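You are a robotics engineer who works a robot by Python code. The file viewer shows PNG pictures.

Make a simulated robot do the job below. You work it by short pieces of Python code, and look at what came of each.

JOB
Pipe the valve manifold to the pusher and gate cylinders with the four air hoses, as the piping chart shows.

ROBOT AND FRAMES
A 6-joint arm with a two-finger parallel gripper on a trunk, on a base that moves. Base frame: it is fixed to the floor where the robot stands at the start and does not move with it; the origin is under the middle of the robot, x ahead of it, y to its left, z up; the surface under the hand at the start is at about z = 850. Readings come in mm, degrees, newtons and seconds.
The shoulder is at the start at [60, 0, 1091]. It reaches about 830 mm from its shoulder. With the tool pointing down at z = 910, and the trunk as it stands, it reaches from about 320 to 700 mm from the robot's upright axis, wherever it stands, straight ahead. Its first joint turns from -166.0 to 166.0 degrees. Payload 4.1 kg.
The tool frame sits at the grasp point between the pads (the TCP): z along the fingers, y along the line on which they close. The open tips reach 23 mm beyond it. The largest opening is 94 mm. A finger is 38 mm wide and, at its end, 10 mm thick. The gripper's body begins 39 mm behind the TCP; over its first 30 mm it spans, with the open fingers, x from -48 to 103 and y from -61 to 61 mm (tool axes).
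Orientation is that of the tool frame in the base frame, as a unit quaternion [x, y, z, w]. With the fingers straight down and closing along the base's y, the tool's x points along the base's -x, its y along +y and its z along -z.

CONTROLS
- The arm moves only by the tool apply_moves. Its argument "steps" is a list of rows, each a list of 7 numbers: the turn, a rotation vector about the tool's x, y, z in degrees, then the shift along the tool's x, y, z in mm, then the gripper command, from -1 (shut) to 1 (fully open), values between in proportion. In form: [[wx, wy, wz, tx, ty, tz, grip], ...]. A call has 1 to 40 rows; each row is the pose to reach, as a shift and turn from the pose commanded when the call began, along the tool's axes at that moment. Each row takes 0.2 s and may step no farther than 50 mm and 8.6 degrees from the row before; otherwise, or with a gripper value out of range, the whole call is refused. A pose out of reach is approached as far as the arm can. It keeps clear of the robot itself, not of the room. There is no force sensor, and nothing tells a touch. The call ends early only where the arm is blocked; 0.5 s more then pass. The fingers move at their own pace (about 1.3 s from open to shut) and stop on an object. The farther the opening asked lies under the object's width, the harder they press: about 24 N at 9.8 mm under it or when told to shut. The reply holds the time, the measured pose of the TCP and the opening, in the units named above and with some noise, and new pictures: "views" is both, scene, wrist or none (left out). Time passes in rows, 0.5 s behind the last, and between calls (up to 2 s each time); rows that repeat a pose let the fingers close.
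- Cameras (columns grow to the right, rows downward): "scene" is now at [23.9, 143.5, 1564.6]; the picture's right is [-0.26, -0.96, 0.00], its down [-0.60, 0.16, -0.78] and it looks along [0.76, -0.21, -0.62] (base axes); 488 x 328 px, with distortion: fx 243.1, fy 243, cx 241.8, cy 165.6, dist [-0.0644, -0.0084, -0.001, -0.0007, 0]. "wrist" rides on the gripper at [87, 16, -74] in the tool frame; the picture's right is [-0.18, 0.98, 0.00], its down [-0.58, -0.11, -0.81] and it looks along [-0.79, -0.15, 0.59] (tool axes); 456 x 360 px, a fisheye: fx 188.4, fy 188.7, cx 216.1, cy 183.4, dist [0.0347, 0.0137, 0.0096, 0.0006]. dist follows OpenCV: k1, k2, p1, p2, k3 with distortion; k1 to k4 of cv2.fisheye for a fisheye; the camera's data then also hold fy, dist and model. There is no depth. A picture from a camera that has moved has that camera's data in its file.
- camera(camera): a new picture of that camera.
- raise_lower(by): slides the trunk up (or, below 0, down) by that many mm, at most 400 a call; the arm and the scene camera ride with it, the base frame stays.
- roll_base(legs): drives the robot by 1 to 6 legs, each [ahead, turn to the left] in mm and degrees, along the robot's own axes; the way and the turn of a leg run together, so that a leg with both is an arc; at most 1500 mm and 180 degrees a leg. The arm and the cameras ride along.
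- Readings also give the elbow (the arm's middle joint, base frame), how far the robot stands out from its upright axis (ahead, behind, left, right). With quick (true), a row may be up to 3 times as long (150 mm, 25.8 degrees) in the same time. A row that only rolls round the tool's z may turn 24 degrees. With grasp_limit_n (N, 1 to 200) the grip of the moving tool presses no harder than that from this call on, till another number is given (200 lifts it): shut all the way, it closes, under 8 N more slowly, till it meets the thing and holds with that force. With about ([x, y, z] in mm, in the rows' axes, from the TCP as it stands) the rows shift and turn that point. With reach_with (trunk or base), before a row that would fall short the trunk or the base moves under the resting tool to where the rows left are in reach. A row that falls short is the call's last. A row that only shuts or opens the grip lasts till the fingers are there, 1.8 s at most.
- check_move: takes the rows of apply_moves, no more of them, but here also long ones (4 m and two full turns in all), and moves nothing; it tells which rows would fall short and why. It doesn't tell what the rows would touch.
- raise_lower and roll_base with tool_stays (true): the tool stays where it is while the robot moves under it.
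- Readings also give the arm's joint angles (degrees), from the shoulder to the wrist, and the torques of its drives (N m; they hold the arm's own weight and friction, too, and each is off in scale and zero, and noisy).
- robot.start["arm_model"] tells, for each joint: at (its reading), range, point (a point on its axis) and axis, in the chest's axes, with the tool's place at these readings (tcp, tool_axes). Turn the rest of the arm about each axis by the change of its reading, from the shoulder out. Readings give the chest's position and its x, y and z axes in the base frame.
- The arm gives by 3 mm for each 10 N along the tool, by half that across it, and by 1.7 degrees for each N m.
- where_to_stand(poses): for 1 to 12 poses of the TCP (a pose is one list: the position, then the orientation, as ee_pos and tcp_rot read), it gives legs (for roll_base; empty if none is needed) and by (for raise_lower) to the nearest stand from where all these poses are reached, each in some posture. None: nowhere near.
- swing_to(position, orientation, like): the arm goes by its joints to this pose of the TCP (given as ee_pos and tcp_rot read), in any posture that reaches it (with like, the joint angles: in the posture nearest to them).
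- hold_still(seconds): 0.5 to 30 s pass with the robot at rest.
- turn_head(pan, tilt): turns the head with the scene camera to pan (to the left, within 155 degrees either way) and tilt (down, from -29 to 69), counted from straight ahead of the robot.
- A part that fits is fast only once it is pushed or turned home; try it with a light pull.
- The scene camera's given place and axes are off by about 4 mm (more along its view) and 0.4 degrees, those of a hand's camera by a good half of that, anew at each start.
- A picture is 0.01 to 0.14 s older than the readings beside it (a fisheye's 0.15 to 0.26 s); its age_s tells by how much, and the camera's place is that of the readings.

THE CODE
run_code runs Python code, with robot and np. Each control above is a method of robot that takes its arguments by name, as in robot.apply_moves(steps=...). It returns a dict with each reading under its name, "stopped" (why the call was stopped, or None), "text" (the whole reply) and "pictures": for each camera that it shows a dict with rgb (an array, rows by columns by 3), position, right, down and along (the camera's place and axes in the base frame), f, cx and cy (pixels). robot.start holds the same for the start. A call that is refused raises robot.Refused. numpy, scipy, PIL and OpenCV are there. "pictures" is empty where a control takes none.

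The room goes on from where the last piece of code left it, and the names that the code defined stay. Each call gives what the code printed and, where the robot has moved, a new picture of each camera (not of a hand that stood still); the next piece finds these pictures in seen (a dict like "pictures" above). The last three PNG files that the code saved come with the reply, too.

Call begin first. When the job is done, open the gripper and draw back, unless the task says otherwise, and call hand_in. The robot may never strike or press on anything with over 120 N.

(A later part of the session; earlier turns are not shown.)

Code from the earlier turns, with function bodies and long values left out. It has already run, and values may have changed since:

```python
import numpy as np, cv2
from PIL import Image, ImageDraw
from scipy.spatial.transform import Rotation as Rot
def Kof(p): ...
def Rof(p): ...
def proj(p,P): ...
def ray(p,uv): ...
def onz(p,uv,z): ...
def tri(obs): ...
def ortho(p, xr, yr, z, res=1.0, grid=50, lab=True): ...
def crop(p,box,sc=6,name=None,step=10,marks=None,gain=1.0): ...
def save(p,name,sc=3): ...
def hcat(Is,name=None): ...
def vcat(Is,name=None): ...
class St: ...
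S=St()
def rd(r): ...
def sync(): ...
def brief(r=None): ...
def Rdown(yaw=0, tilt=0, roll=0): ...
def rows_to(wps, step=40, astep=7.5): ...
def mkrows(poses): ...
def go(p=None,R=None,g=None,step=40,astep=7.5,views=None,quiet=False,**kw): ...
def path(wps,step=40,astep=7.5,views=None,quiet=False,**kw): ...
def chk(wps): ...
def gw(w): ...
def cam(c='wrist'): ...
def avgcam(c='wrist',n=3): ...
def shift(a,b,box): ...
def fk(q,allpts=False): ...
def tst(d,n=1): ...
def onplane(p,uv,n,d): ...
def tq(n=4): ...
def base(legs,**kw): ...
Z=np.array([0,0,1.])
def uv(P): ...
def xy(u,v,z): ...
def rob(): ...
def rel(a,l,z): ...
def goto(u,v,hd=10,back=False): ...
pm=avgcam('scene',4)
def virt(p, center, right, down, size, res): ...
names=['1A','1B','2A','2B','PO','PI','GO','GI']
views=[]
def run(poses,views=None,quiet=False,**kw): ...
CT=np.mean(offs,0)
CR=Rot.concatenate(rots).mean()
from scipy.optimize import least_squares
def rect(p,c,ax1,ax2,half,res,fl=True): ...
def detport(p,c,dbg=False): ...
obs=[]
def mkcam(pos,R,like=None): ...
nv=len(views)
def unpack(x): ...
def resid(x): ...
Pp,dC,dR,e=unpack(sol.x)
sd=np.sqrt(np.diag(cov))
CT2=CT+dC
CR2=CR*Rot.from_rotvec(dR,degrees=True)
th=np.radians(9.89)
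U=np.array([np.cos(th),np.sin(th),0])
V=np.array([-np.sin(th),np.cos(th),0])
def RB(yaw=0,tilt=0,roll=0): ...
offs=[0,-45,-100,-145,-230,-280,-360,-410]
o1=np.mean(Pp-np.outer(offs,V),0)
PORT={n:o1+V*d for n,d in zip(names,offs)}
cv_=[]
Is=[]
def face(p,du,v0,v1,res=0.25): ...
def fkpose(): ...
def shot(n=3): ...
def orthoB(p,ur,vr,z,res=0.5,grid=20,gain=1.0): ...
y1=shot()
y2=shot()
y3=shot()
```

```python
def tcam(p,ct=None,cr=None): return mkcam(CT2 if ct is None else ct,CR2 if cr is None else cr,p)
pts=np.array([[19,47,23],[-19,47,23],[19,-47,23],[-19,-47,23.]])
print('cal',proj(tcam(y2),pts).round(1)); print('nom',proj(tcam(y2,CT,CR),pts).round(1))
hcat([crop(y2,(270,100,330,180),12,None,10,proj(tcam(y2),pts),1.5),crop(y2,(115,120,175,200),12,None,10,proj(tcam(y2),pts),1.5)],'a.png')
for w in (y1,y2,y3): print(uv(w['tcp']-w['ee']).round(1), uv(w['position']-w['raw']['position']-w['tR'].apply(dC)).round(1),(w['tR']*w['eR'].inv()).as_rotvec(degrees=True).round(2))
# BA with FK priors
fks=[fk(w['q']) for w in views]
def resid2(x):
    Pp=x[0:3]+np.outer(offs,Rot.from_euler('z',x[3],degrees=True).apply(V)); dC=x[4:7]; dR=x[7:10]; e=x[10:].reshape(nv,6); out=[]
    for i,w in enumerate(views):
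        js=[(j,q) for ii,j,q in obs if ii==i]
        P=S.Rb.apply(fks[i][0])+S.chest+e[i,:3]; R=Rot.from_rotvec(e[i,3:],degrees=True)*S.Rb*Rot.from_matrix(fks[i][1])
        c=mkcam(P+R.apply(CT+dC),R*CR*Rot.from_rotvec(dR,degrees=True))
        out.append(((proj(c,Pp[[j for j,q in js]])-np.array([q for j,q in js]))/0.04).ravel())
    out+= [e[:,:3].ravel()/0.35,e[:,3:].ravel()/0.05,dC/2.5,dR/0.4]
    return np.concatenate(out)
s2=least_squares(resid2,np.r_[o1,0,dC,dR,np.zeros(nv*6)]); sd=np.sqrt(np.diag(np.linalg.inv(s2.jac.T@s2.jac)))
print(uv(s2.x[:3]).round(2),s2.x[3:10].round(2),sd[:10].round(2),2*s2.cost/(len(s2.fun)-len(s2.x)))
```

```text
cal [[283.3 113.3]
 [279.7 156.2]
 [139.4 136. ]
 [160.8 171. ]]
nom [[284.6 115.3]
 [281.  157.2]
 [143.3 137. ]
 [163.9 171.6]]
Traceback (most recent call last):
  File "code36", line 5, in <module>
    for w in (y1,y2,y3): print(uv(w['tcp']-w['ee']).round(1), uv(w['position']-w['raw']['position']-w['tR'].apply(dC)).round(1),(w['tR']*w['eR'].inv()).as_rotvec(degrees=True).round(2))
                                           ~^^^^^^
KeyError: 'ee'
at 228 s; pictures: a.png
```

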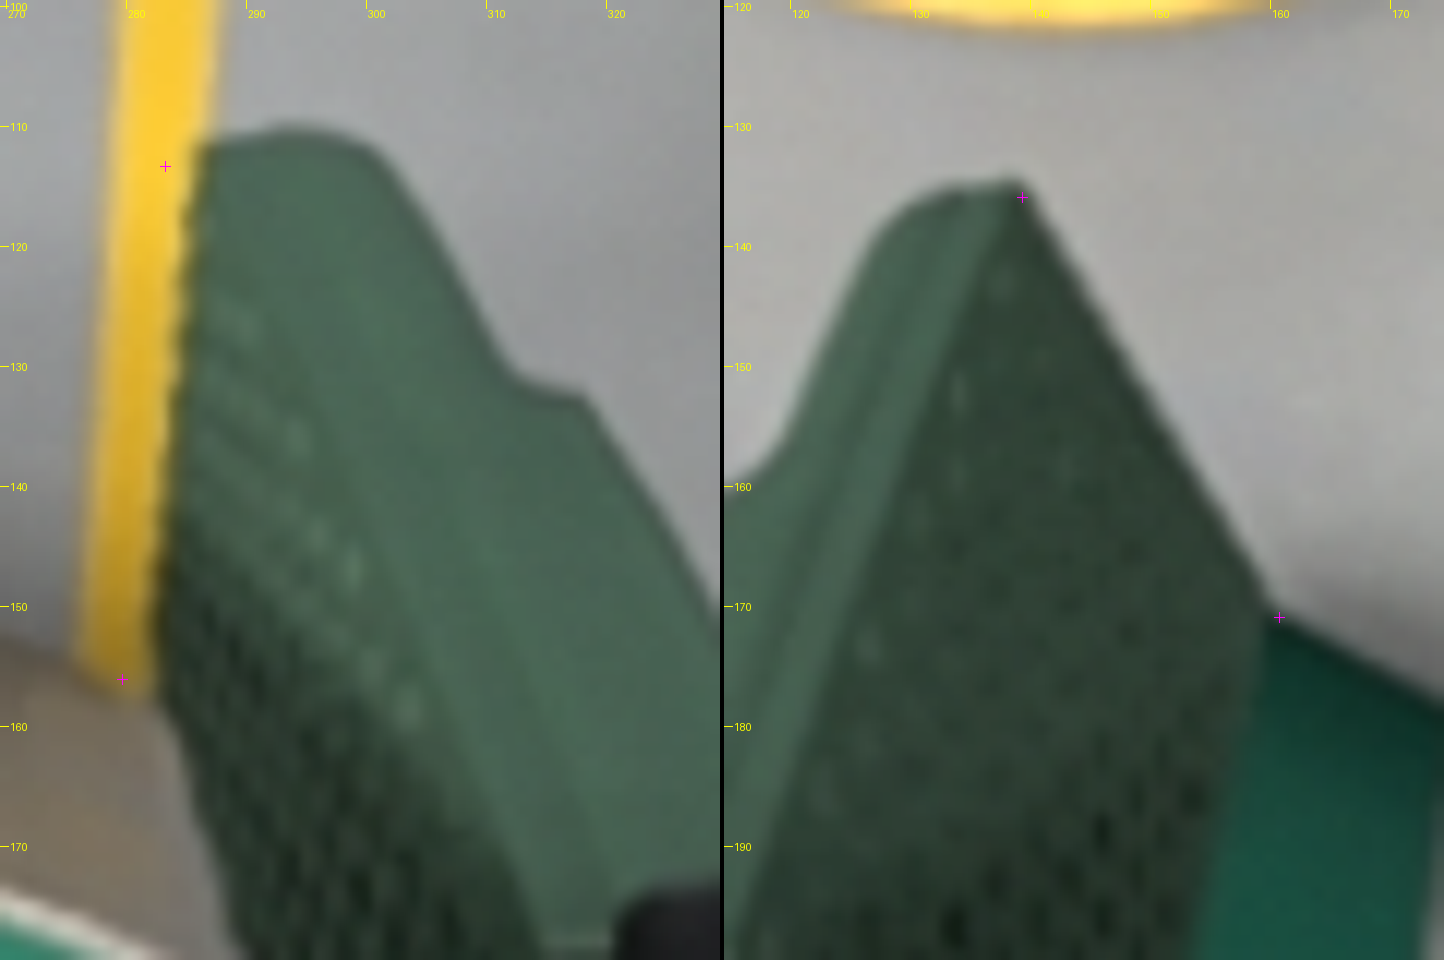

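```python
for w in (y1,y2,y3): print(uv(w['tcp']-w['raw']['ee']).round(1), uv(w['position']-w['raw']['position']-w['tR'].apply(dC)).round(1),(w['tR']*w['raw']['eR'].inv()).as_rotvec(degrees=True).round(2))
fks=[fk(w['q']) for w in views]
def resid2(x):
    Pp=x[0:3]+np.outer(offs,Rot.from_euler('z',x[3],degrees=True).apply(V)); dC=x[4:7]; dR=x[7:10]; e=x[10:].reshape(nv,6); out=[]
    for i,w in enumerate(views):
        js=[(j,q) for ii,j,q in obs if ii==i]
        P=S.Rb.apply(fks[i][0])+S.chest+e[i,:3]; R=Rot.from_rotvec(e[i,3:],degrees=True)*S.Rb*Rot.from_matrix(fks[i][1])
        c=mkcam(P+R.apply(CT+dC),R*CR*Rot.from_rotvec(dR,degrees=True))
        out.append(((proj(c,Pp[[j for j,q in js]])-np.array([q for j,q in js]))/0.04).ravel())
    out+= [e[:,:3].ravel()/0.35,e[:,3:].ravel()/0.05,dC/2.5,dR/0.4]
    return np.concatenate(out)
s2=least_squares(resid2,np.r_[o1,0,dC,dR,np.zeros(nv*6)]); sd=np.sqrt(np.diag(np.linalg.inv(s2.jac.T@s2.jac)))
np.set_printoptions(suppress=True,linewidth=160)
print(uv(s2.x[:3]).round(2),s2.x[3:10].round(2),sd[:10].round(2),2*s2.cost/(len(s2.fun)-len(s2.x)))
print(proj(tcam(y2,CT+s2.x[4:7],CR*Rot.from_rotvec(s2.x[7:10],degrees=True)),pts).round(1))
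```

```text
[ 0.2  1.  -7.4] [ 1.1  0.9 -6. ] [-0.01  0.06  0.01]
[-0.4  0.3 -6.4] [ 0.4 -0.4 -7. ] [-0.04 -0.06  0.01]
[-0.5  1.1 -6. ] [ 1.  -1.4 -5.4] [-0.04  0.02 -0.04]
[604.71   0.66 899.47] [ 0.1  -3.15  0.87  1.08 -0.42  0.14 -0.01] [0.25 0.2  0.45 0.04 0.22 0.24 0.47 0.03 0.04 0.02] 0.8499732470518118
[[283.6 110.8]
 [280.  154.1]
 [139.3 133.5]
 [160.7 169. ]]
at 228 s; pictures: none, as the robot has not moved
```

```python
print(S.last['text'])
Pf,Qf=fk(S.q); print(Pf)
```

```text
time_s: 227.8
ee_pos: [467.8, -485.2, 937.4]
tcp_rot: [0.768, -0.64, -0.001, -0.001]
grip_width: 93.9
joint angles: [51.2, 50.8, 0.0, 85.1, 0.1, 44.2, -140.7]
joint torques: [0.18, -20.71, -0.72, -6.43, 0.04, 0.03, -0.03]
elbow: [269.1, -318.6, 1332.5]
trunk travel left (down, up): [-591.0, -1.0]
robot x, y, heading: [8.8, -157.2, 10.7]
stands out: [450.0, 264.0, 274.0, 525.0]
chest position: [8.8, -156.7, 1161.8]
chest axes: [[0.9819, 0.1896, 0.0], [-0.1896, 0.9819, 0.0001], [0.0, -0.0001, 1.0]]
head pan, tilt: [-14.9, 50.1]
[ 389.09978616 -408.87652763 -224.41922536]
at 228 s; pictures: none, as the robot has not moved
```

```python
CT2=CT+s2.x[4:7]; CR2=CR*Rot.from_rotvec(s2.x[7:10],degrees=True)
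th=np.radians(10.0); U=np.array([np.cos(th),np.sin(th),0]); V=np.array([-np.sin(th),np.cos(th),0])
def RB(yaw=0,tilt=0,roll=0): return Rdown(10+yaw,tilt,roll)
PORT={n:s2.x[:3]+V*d for n,d in zip(names,offs)}; print(uv(PORT['1A']))
S.hist=[]; S.key=None
def rd(r):
    S.last=r; S.p=np.array(r['ee_pos'],float); S.R=Rot.from_quat(r['tcp_rot']); S.w=r['grip_width']; S.q=np.array(r['joint angles']); S.tau=np.array(r['joint torques'])
    key=(r['trunk travel left (down, up)'][0],np.array(r['robot x, y, heading']))
    if S.key is None or key[0]!=S.key[0] or np.abs(key[1][:2]-S.key[1][:2]).max()>3 or abs(key[1][2]-S.key[1][2])>0.35: S.hist=[]; S.key=key
    if not S.hist or np.abs(S.hist[-1][0]-S.q).max()>0.15:
        Pf,Qf=fk(S.q); S.hist.append((S.q.copy(),S.p.copy(),Pf,(S.R*Rot.from_matrix(Qf).inv()).as_rotvec(degrees=True)[2],np.array(r['chest position'])))
    H=S.hist[-60:]
    S.Rb=Rot.from_euler('z',np.mean([h[3] for h in H]),degrees=True) if abs(key[1][2])<150 else Rot.from_euler('z',H[-1][3],degrees=True)
    S.chest=np.mean([h[1]-S.Rb.apply(h[2]) for h in H],0)
    return r
def hold(s=0.5): return rd(robot.hold_still(seconds=s))
def run(poses,views=None,quiet=False,**kw):
    i=0
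    while i<len(poses):
        n=min(40,len(poses)-i)
        while n>1 and max((S.cR.inv()*q[1]).magnitude() for q in poses[i:i+n])>np.radians(170): n-=1
        ch=poses[i:i+n]; i+=n
        a=dict(steps=mkrows(ch)); a.update(kw)
        r=rd(robot.apply_moves(**a)); S.cp,S.cR,S.grip=ch[-1][0].copy(),ch[-1][1],ch[-1][2]
        extra=[l for l in r['text'].split('\n') if l.split(':')[0] not in ('time_s','ee_pos','tcp_rot','grip_width','joint angles','joint torques','elbow','trunk travel left (down, up)','robot x, y, heading','stands out','chest position','chest axes','head pan, tilt',"joints allow a turn about the tool's z of")]
        if extra: print('NOTE',extra)
        if r['stopped'] or np.linalg.norm(S.p-S.cp)>14 or (S.cR.inv()*S.R).magnitude()>np.radians(3):
            brief(r); sync(); raise RuntimeError('stopped/short')
    if not quiet: brief(r)
    return r
def brief(r=None):
    r=r or S.last; P,R=fkpose()
    print('t',r['time_s'],'uv',uv(P).round(1),'err',uv(P-S.cp).round(1),'rerr',(S.cR.inv()*R).as_rotvec(degrees=True).round(1),'w',r['grip_width'],'q',r['joint angles'],r['stopped'] or '')
SIG=np.array([0.12,0.2,1e6,0.12,0.03,0.03,0.03])
def force(tau,tau0,pt=(0,0,18)):
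    # force of the surroundings on the hand, bench axes
    P,Q,ptsj,axs=fk(S.q,True); c=P+Q@np.array(pt,float)
    J=np.array([np.cross(a,(c-p)/1000) for a,p in zip(axs,ptsj)])
    F=np.linalg.lstsq(J/SIG[:,None],-(np.array(tau)-tau0)/SIG,rcond=None)[0]
    return uv(S.Rb.apply(F))
def tq(n=2):
    return np.mean([hold()['joint torques'] for i in range(n)],0)
def settle(P,R=None,tol=0.35,n=4):
    # bring the joint-based pose onto P,R
    R=R or S.cR
    for i in range(n):
        Pm,Rm=fkpose(); d=P-Pm; dr=(R*Rm.inv())
        if np.linalg.norm(d)<tol and dr.magnitude()<np.radians(0.25): break
        go(S.cp+d,(dr*S.cR) if dr.magnitude()>np.radians(0.15) else S.cR,step=1.5,astep=0.5,quiet=True)
hold()
go(xy(430,-590,960),RB(90),g=gw(24),quiet=True)
go(xy(440,-610,900),RB(90),step=15,quiet=True)
go(xy(440,-610,882),step=4); T0=tq(3)
for i in range(16):
    go(S.cp-Z*1,quiet=True); T=tq(1); F=force(T,T0); print(S.cp[2].round(1),fkpose()[0][2].round(1),F.round(1))
    if F[2]>4: break
go(S.cp+Z*30,step=10)
```

```text
[604.71004303  -0.50124323 899.47178965]
t 232.2 uv [ 436.9 -610.7  879.4] err [-3.1 -0.7 -2.6] rerr [ 0.1  0.2 -0.3] w 24.5 q [49.9, 72.2, 0.0, 53.4, -0.1, 54.2, -139.2] 
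881.0 879.1 [ 0.1  0.1 -0. ]
880.0 878.5 [0.  0.  0.2]
879.0 877.4 [0.2 0.2 0.2]
878.0 876.4 [0.1 0.  0. ]
877.0 874.9 [0.1 0.  0.1]
876.0 874.3 [ 0.   0.  -0.4]
875.0 873.2 [-0.   0.1  0.1]
874.0 873.2 [ 2.1 -0.6  2.8]
873.0 872.6 [ 1.2 -0.   3.3]
872.0 872.1 [0.7 0.1 7.4]
t 244.6 uv [ 437.  -611.5  899.3] err [-3.  -1.5 -2.7] rerr [ 0.1  0.2 -0.3] w 24.3 q [49.9, 69.8, 0.0, 54.5, -0.1, 55.5, -139.2]
at 245 s; pictures: scene, wrist
```

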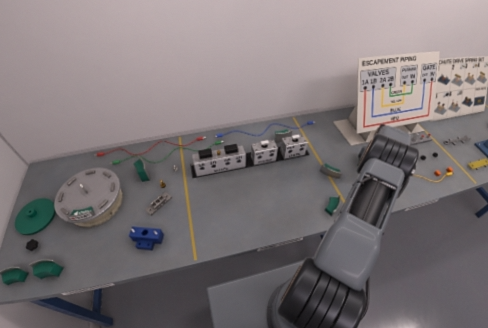

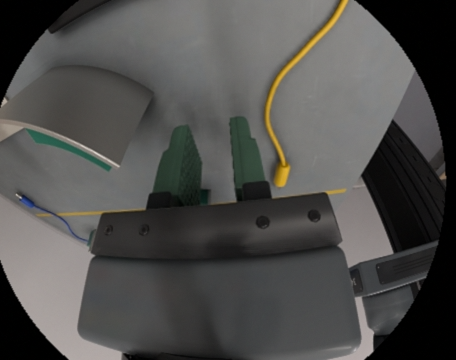

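```python
go(S.cp+Z*60,step=15,quiet=True)
def look(P,R,g=None):
    go(P,R,g,quiet=True); hold(); return shot()
ya=look(xy(380,-560,915),RB(90),gw(50))
yb=look(xy(400,-535,935),RB(20))
ya2=look(xy(378,-545,900),RB(90))
hcat([orthoB(w,(355,405),(-580,-515),856.3,0.1,5,1.2) for w in (ya,yb,ya2)],'a.png')
print(S.chest,len(S.hist))
p=avgcam('scene'); hcat([crop(pm,(310,120,400,220),8),crop(p,(310,120,400,220),8)],'b.png')
```

```text
[   7.66327711 -157.20011902 1162.27901455] 21
at 253 s; pictures: scene, wrist, a.png, b.png
```

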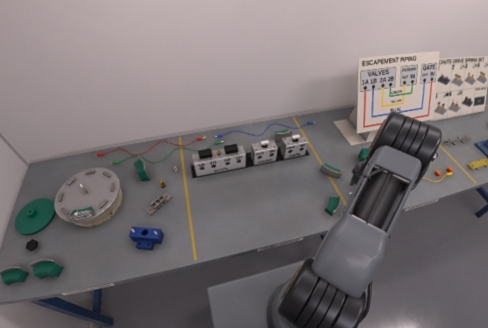

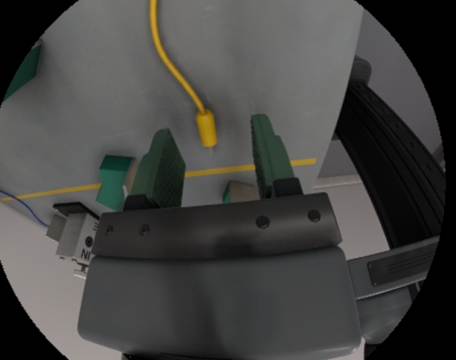

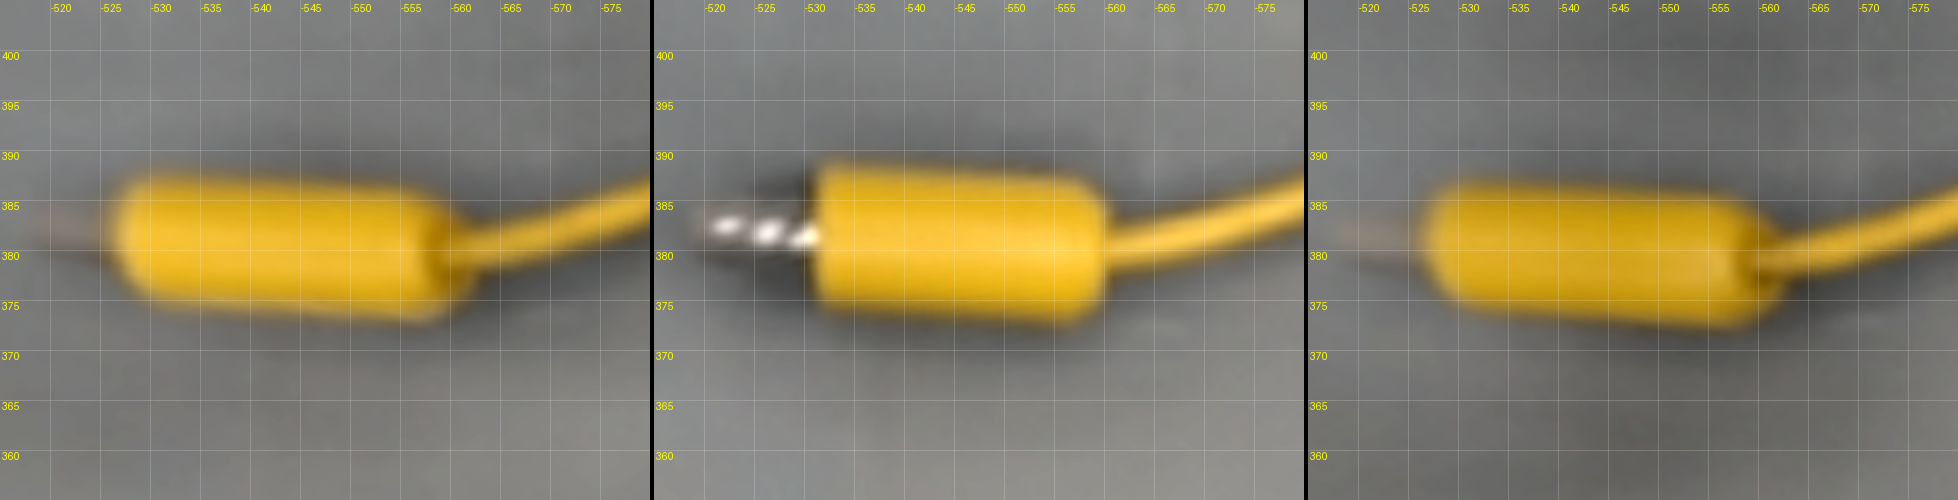

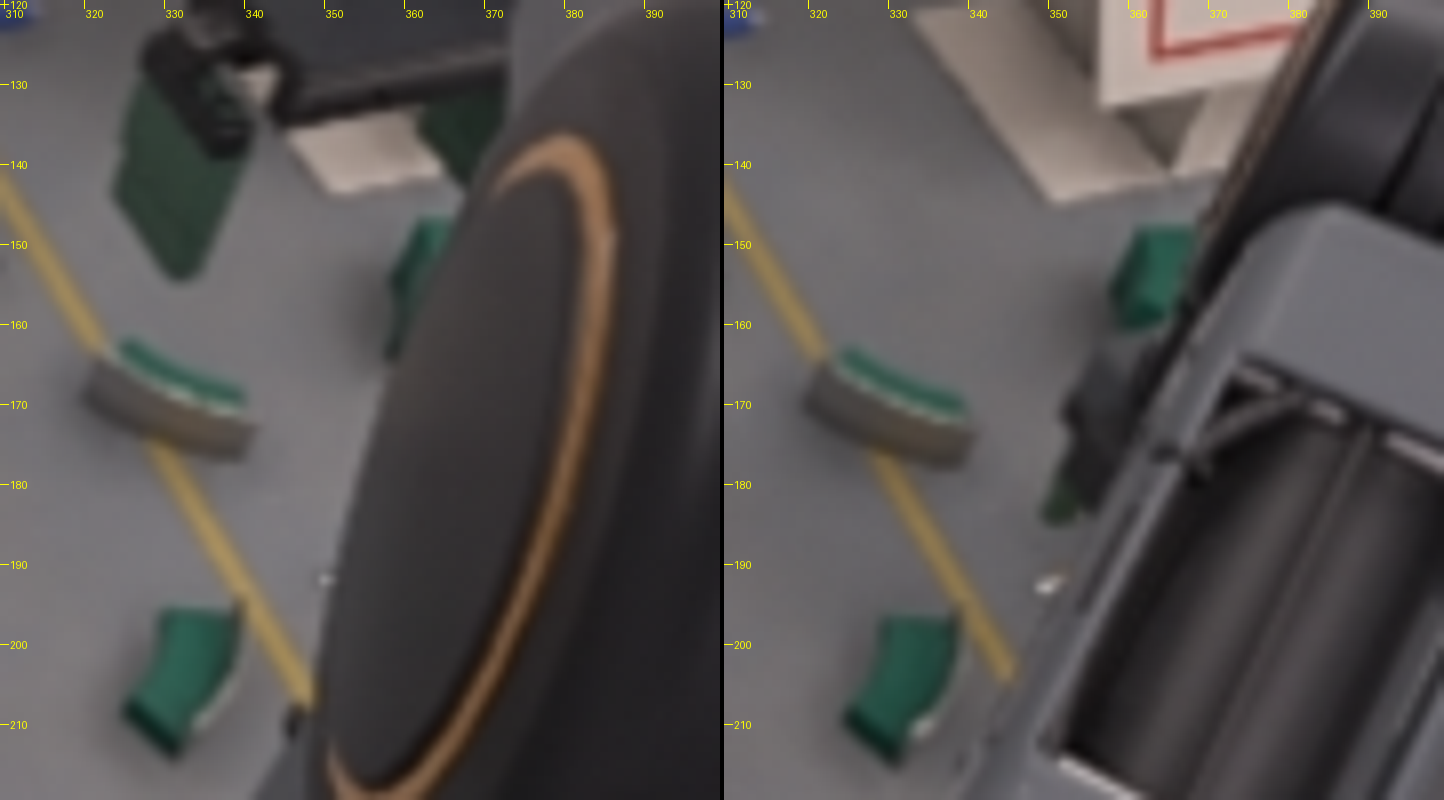

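```python
def chroma(rgb,col):
    f=rgb.astype(np.float32); R,G,B=f[...,0],f[...,1],f[...,2]; I=f.max(2)+25
    return {'y':np.minimum(R,G*1.25)-B,'r':R-np.maximum(G,B),'g':G-np.maximum(R,B),'b':B-np.maximum(R,G)*1.0}[col]/I
PR=dict(r=6.3,L=29.)
def axes_of(yaw,pitch=0):
    # yaw: direction of the tip, from +U toward +V
    d=np.cos(np.radians(yaw))*U+np.sin(np.radians(yaw))*V; s=np.cross(Z,d)
    d2=np.cos(np.radians(pitch))*d+np.sin(np.radians(pitch))*Z
    return d2,s,np.cross(d2,s)
def plugpts(F,d,s,t,r=None,L=None):
    r=r or PR['r']; L=L or PR['L']; a=np.linspace(0,2*np.pi,36,endpoint=False); C=np.outer(np.cos(a),s)+np.outer(np.sin(a),t)
    return np.vstack([F-d*ss+C*rr for ss,rr in [(0,r-0.4),(0.5,r),(L-4,r),(L-1.5,r-1.1),(L,r-2.6)]])
def sdist(poly,Q):
    h=cv2.convexHull(poly.astype(np.float32))[:,0,:].astype(float); e=np.roll(h,-1,0)-h; n=np.c_[e[:,1],-e[:,0]]; ok=np.linalg.norm(n,axis=1)>1e-4; n=n[ok]; h=h[ok]; n/=np.linalg.norm(n,axis=1,keepdims=True)
    if ((h.mean(0)-h)*n).sum(1).max()>0: n=-n
    return ((Q[:,None,:]-h[None])*n[None]).sum(2).max(1)
def fitplug(ws,col,u,v,yaw,z=856.5,pitch=0,free=(0,1,2),show='a.png',gain=1.2):
    x=np.array([u,v,yaw,z,pitch,PR['r'],PR['L']],float); free=list(free)
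    def geo(x): d,s,t=axes_of(x[2],x[4]); return xy(x[0],x[1],x[3]),d,s,t
    for band in (7,3,2.5):
        data=[]
        for w in ws:
            F,d,s,t=geo(x); pp=proj(w,plugpts(F,d,s,t,x[5],x[6])); lo=np.floor(pp.min(0)-9).astype(int).clip(0); hi=np.minimum(np.ceil(pp.max(0)+9).astype(int),[w['rgb'].shape[1],w['rgb'].shape[0]])
            X,Y=np.meshgrid(np.arange(lo[0],hi[0]),np.arange(lo[1],hi[1])); Q=np.c_[X.ravel(),Y.ravel()].astype(float)
            c=chroma(w['rgb'],col)[Y.ravel(),X.ravel()]; sd=sdist(pp,Q)
            hz=proj(w,np.vstack([F-d*ss+s*a+t*b for ss,k in ((x[6]+0.5,2.8),(x[6]+14,6)) for a in (-k,k) for b in (-k,k)]))
            m=(np.abs(sd)<band)&(sdist(hz,Q)>0.5)
            fg=np.percentile(c[sd<0],65); bg=np.median(c[sd>3])
            data.append((w,Q[m],np.clip((c[m]-bg)/(fg-bg),0,1)))
        def res(y):
            xx=x.copy(); xx[free]=y; F,d,s,t=geo(xx); P=plugpts(F,d,s,t,xx[5],xx[6])
            return np.concatenate([1/(1+np.exp(np.clip(sdist(proj(w,P),Q)/(0.55 if band<5 else 1.2),-30,30)))-a for w,Q,a in data])
        y0=x[free].copy(); so=least_squares(lambda dy:res(y0+dy-1),np.ones(len(free)),diff_step=0.03,loss='soft_l1',f_scale=0.2); x[free]=y0+so.x-1
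    print('plug u,v,yaw,z,pitch,r,L',x.round(2),'rms',np.sqrt(np.mean(so.fun**2)).round(3))
    if show:
        Is=[]
        for w in ws:
            F,d,s,t=geo(x); pp=proj(w,plugpts(F,d,s,t,x[5],x[6])); c=proj(w,F-d*10)[0].round().astype(int); b=(c[0]-35,c[1]-35,c[0]+35,c[1]+35)
            I=crop(w,b,8,None,10,proj(w,F+d*12),gain); h=cv2.convexHull(pp.astype(np.float32))[:,0,:]; h=(h-b[:2]+.5)*8
            ImageDraw.Draw(I).line([tuple(q) for q in np.vstack([h,h[:1]])],fill=(255,0,255)); Is.append(I)
        hcat(Is[:3],show)
    return x
for w in (ya,yb,ya2): fitplug([w],'y',381,-531,87,show=None)
x=fitplug([ya,yb,ya2],'y',381,-531,87,free=(0,1,2,3,4,5,6))
```

```text
plug u,v,yaw,z,pitch,r,L [ 380.95 -531.58   86.8   856.5     0.      6.3    29.  ] rms 0.097
plug u,v,yaw,z,pitch,r,L [ 380.96 -531.64   86.63  856.5     0.      6.3    29.  ] rms 0.132
plug u,v,yaw,z,pitch,r,L [ 380.25 -532.12   86.46  856.5     0.      6.3    29.  ] rms 0.107
plug u,v,yaw,z,pitch,r,L [ 380.78 -531.92   85.62  856.14   -3.81    6.67   29.17] rms 0.11
at 253 s; pictures: a.png
```

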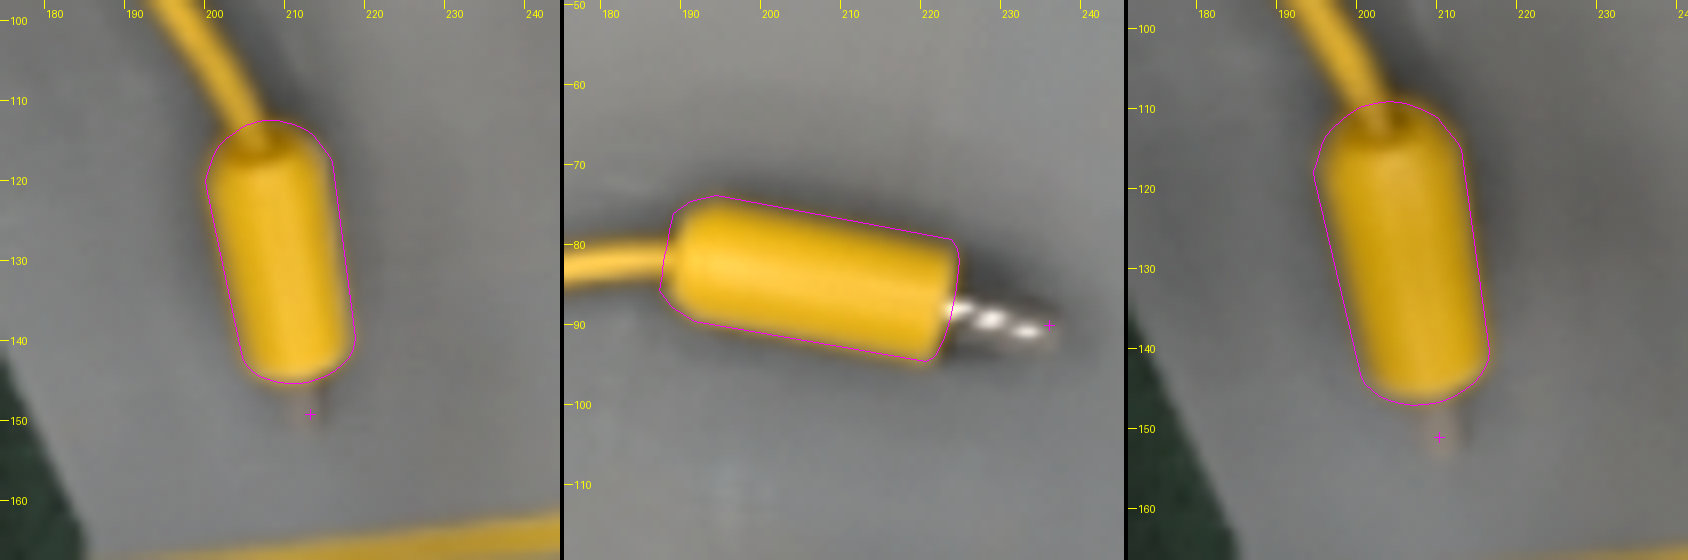

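```python
PR.update(r=6.6,L=29.2); ZB=850.2; ZP=856.3; PROUD=24.
def grasp_pose(x):
    d,s,t=axes_of(x[2]); return xy(x[0],x[1],ZB+24.0)-d*PROUD, RB(x[2])
def inhand(w,x):
    d,s,t=axes_of(x[2],x[4]); F=xy(x[0],x[1],x[3]); Ri=w['tR'].inv(); return Ri.apply(F-w['tcp']),Ri.apply(d)
x=fitplug([ya,yb,ya2],'y',381,-531,87,z=ZP,show=None)
Pg,Rg=grasp_pose(x)
go(Pg+Z*20,Rg,gw(30),step=10,quiet=True); settle(Pg+Z*20,Rg); T0=tq(2)
go(S.cp-Z*14,step=3,quiet=True); settle(Pg+Z*6,Rg); T0=tq(2); go(S.cp-Z*6,step=1.5,quiet=True); settle(Pg,Rg); T=tq(2); brief(); print(force(T,T0).round(1), uv(fkpose()[0]-Pg).round(2))
w=shot(); x2=fitplug([w],'y',*x[:3],z=ZP); print([a.round(3) for a in inhand(w,x2)])
```

```text
plug u,v,yaw,z,pitch,r,L [ 380.75 -531.65   86.59  856.3     0.      6.6    29.2 ] rms 0.117
t 266.9 uv [ 379.  -556.2  874.6] err [-4.5 -3.6 -1.8] rerr [ 0.2  0.2 -0.3] w 30.3 q [50.7, 58.9, 0.0, 82.6, -0.3, 38.2, -136.1] 
[-0.1 -0.1  0. ] [-0.29 -0.56  0.44]
plug u,v,yaw,z,pitch,r,L [ 380.43 -531.84   86.76  856.3     0.      6.6    29.2 ] rms 0.105
[array([-24.469,   0.088,  18.192]), array([-1.   ,  0.003, -0.006])]
at 267 s; pictures: scene, wrist, a.png
```

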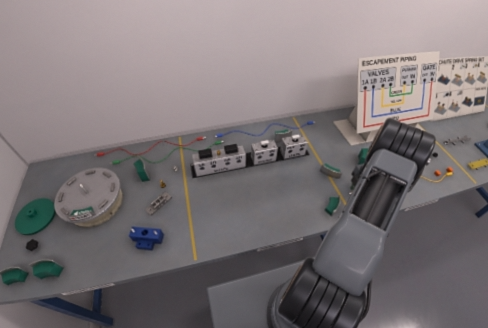

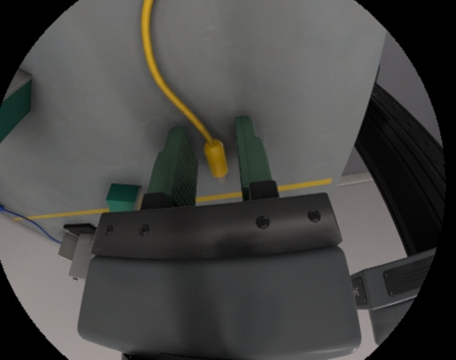

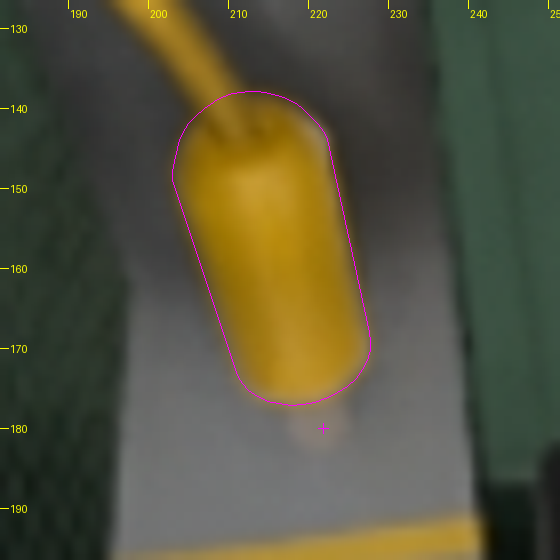

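```python
def rebase(): S.cp,S.cR=fkpose()
rebase(); wpre=w
go(g=gw(17),quiet=True); wg0=shot(); go(g=-1,quiet=True); hold(); wg1=shot(); print(S.w, force(tq(1),T0).round(1))
go(S.cp+Z*25,step=5); wg2=shot()
def tooloverlay(w,F=(-24.5,0,18.1),box=(180,110,260,200),sc=7,gain=1.5):
    c=tcam(w); F=np.array(F,float); pp=proj(c,plugpts(F,np.array([-1.,0,0]),np.array([0,1.,0]),np.array([0,0,1.])))
    I=crop(w,box,sc,None,10,proj(c,F+[-12,0,0]),gain); h=cv2.convexHull(pp.astype(np.float32))[:,0,:]; h=(h-box[:2]+.5)*sc
    ImageDraw.Draw(I).line([tuple(q) for q in np.vstack([h,h[:1]])],fill=(255,0,255)); return I
hcat([tooloverlay(w) for w in (wg0,wg1,wg2)],'a.png')
```

```text
12.0 [-0.   0.1  0.9]
t 270.9 uv [ 379.6 -555.2  899.4] err [ 0.6  1.  -0.2] rerr [ 0. -0. -0.] w 12.0 q [50.6, 55.5, 0.0, 84.1, -0.2, 40.1, -136.1]
at 271 s; pictures: scene, wrist, a.png
```

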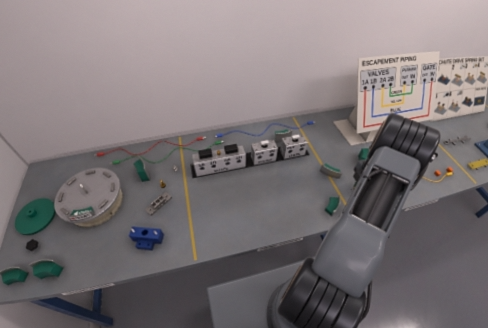

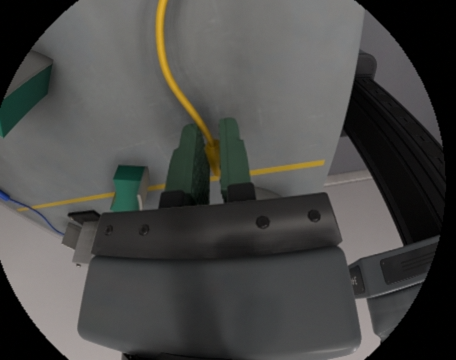

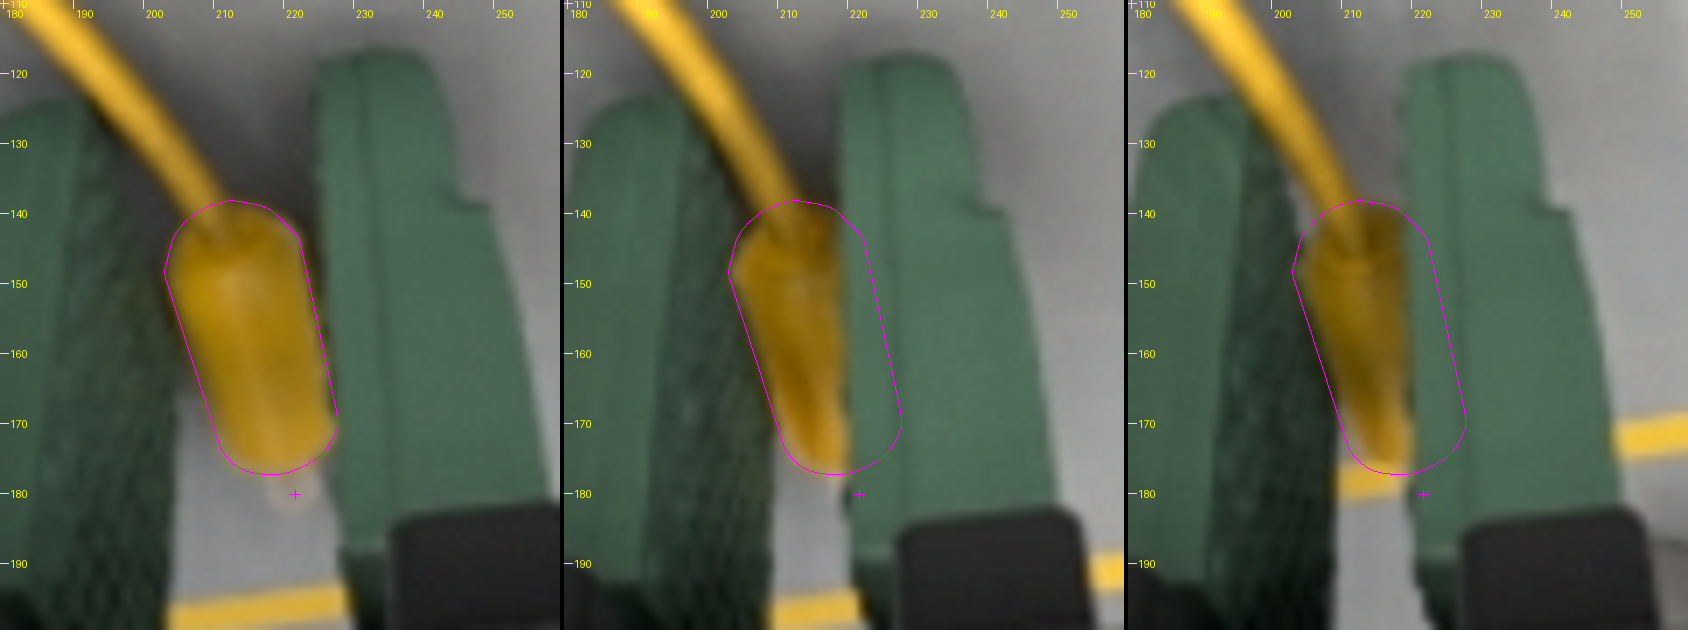

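```python
robot.turn_head(pan=-45,tilt=40)
ps=[avgcam('scene')]
go(xy(320,-540,980),RB(90),step=12); ps.append(avgcam('scene'))
go(xy(305,-500,1060),RB(90),step=12); ps.append(avgcam('scene')); wg3=shot()
hcat([crop(p,(150,90,380,300),3,None,20) for p in ps[1:]]+[tooloverlay(wg3)],'a.png')
crop(ps[-1],(200,100,340,220),10,'b.png')
```

```text
t 274.5 uv [ 321.1 -538.8  979.5] err [ 1.1  1.2 -0.5] rerr [-0.2 -0.   0.1] w 12.0 q [54.7, 38.8, 0.0, 99.3, -0.2, 42.0, -143.5] 
t 276.9 uv [ 305.3 -499.4 1060.9] err [0.3 0.6 0.9] rerr [-0.1  0.1  0.1] w 12.0 q [53.3, 23.6, 0.0, 107.9, -0.2, 48.5, -142.1]
at 277 s; pictures: scene, wrist, a.png, b.png
```

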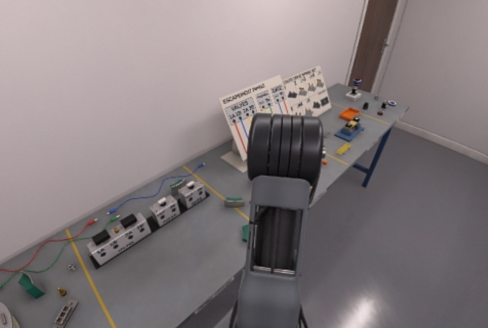

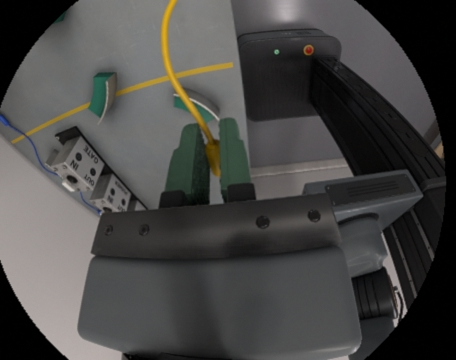

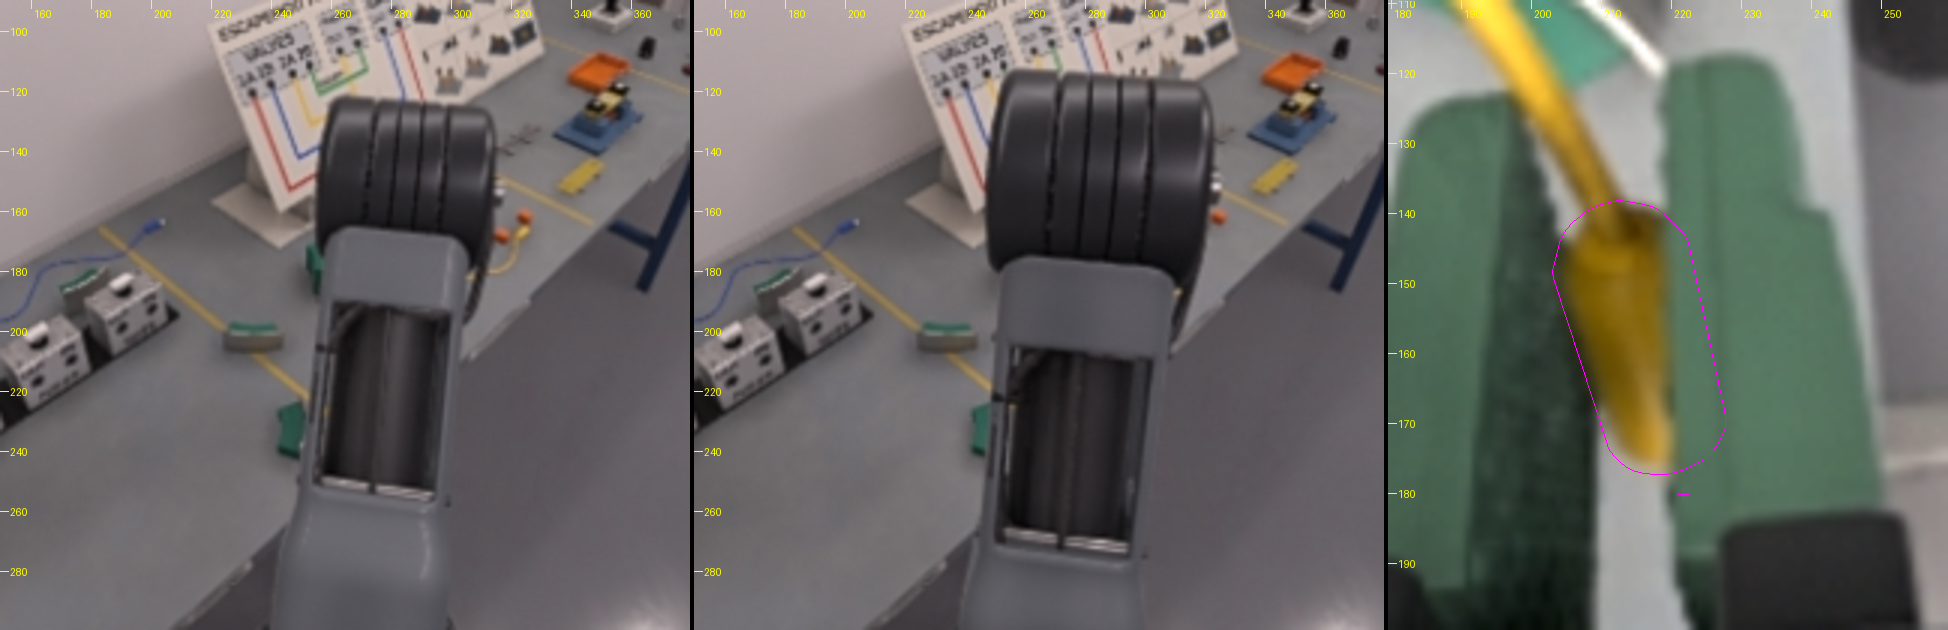

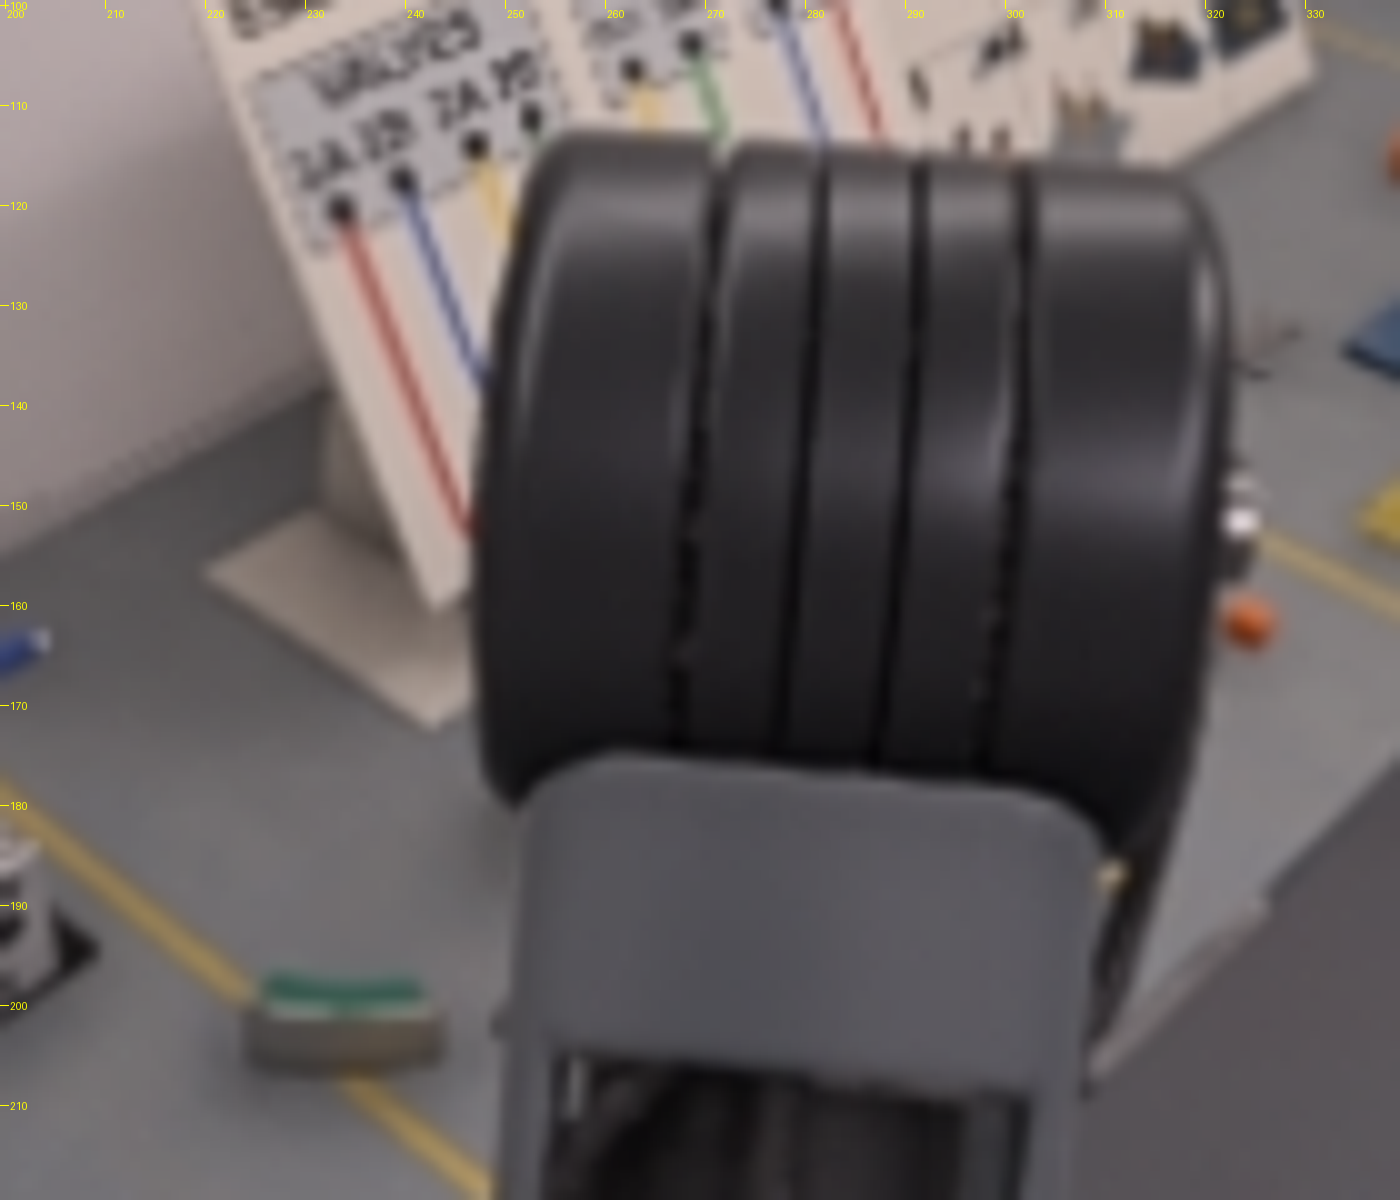

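```python
chk([(xy(330,-490,1250),RB(90)),(xy(330,-490,1400),RB(90))])
go(xy(320,-520,1200),RB(90),step=12); pa_=avgcam('scene'); wa_=shot()
go(xy(330,-500,1330),RB(90),step=12); pb_=avgcam('scene'); wb_=shot()
vcat([hcat([save(p,None,2) for p in (pa_,pb_)]),hcat([save(p,None,2) for p in (wa_,wb_)])],'a.png')
```

```text
every row is in reach
t 279.9 uv [ 321.3 -520.4 1201.6] err [ 1.3 -0.4  1.6] rerr [-0.1  0.1  0.1] w 12.0 q [53.3, 17.7, 0.0, 90.4, -0.2, 71.9, -142.2] 
t 283.8 uv [ 332.4 -499.9 1331.2] err [2.4 0.1 1.2] rerr [-0.2  0.   0.1] w 12.0 q [50.6, 15.4, 0.0, 71.5, -0.2, 93.2, -139.6]
at 287 s; pictures: scene, wrist, a.png
```

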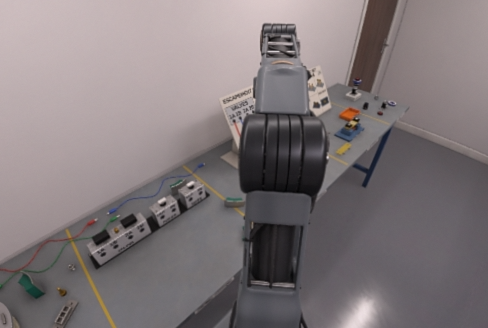

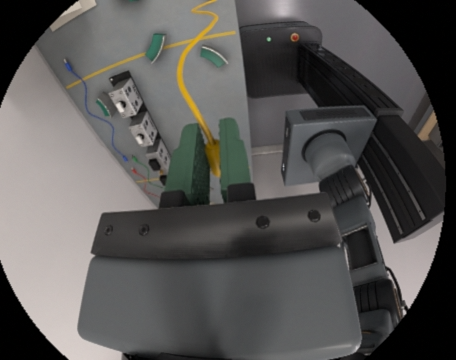

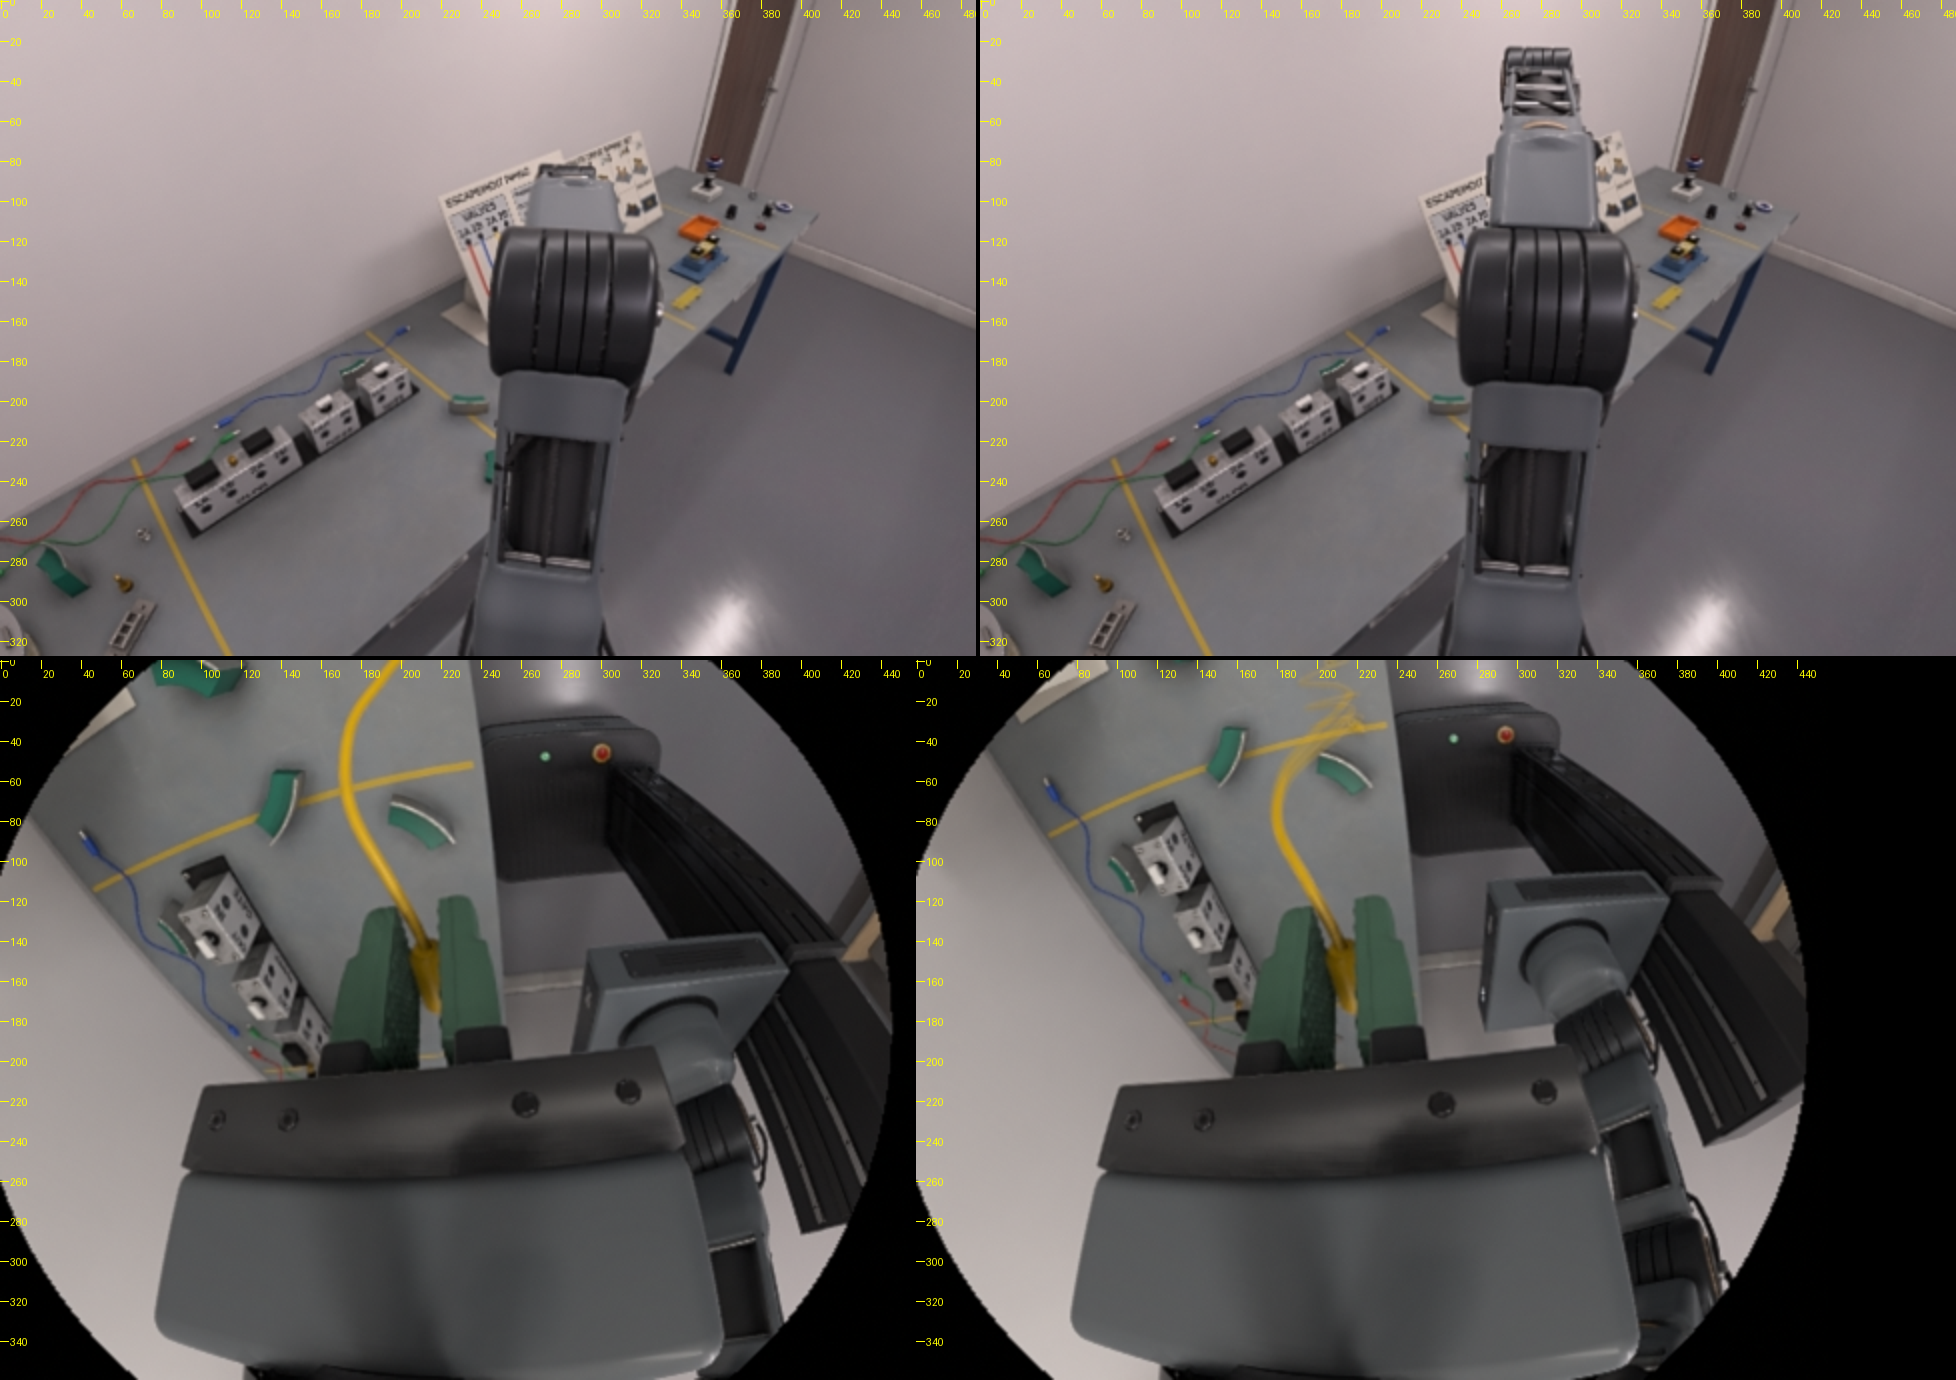

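```python
chk([(xy(330,-490,1400),RB(90)),(xy(420,-250,1400),RB(90)),(xy(420,0,1400),RB(90))])
go(xy(330,-490,1400),RB(90),step=12,quiet=True); hold(2)
path([(xy(420,-250,1400),RB(90)),(xy(430,0,1400),RB(90))],step=15)
robot.turn_head(pan=0,tilt=48); hold(3)
p=cam('scene'); save(p,'a.png',4); ph=p
```

```text
every row is in reach
t 302.3 uv [ 430.2   -0.4 1401.3] err [ 0.2 -0.4  1.3] rerr [-0.2  0.1  0.2] w 12.0 q [-20.7, 12.5, 0.0, 63.1, 0.0, 104.6, -68.2]
at 308 s; pictures: scene, wrist, a.png
```

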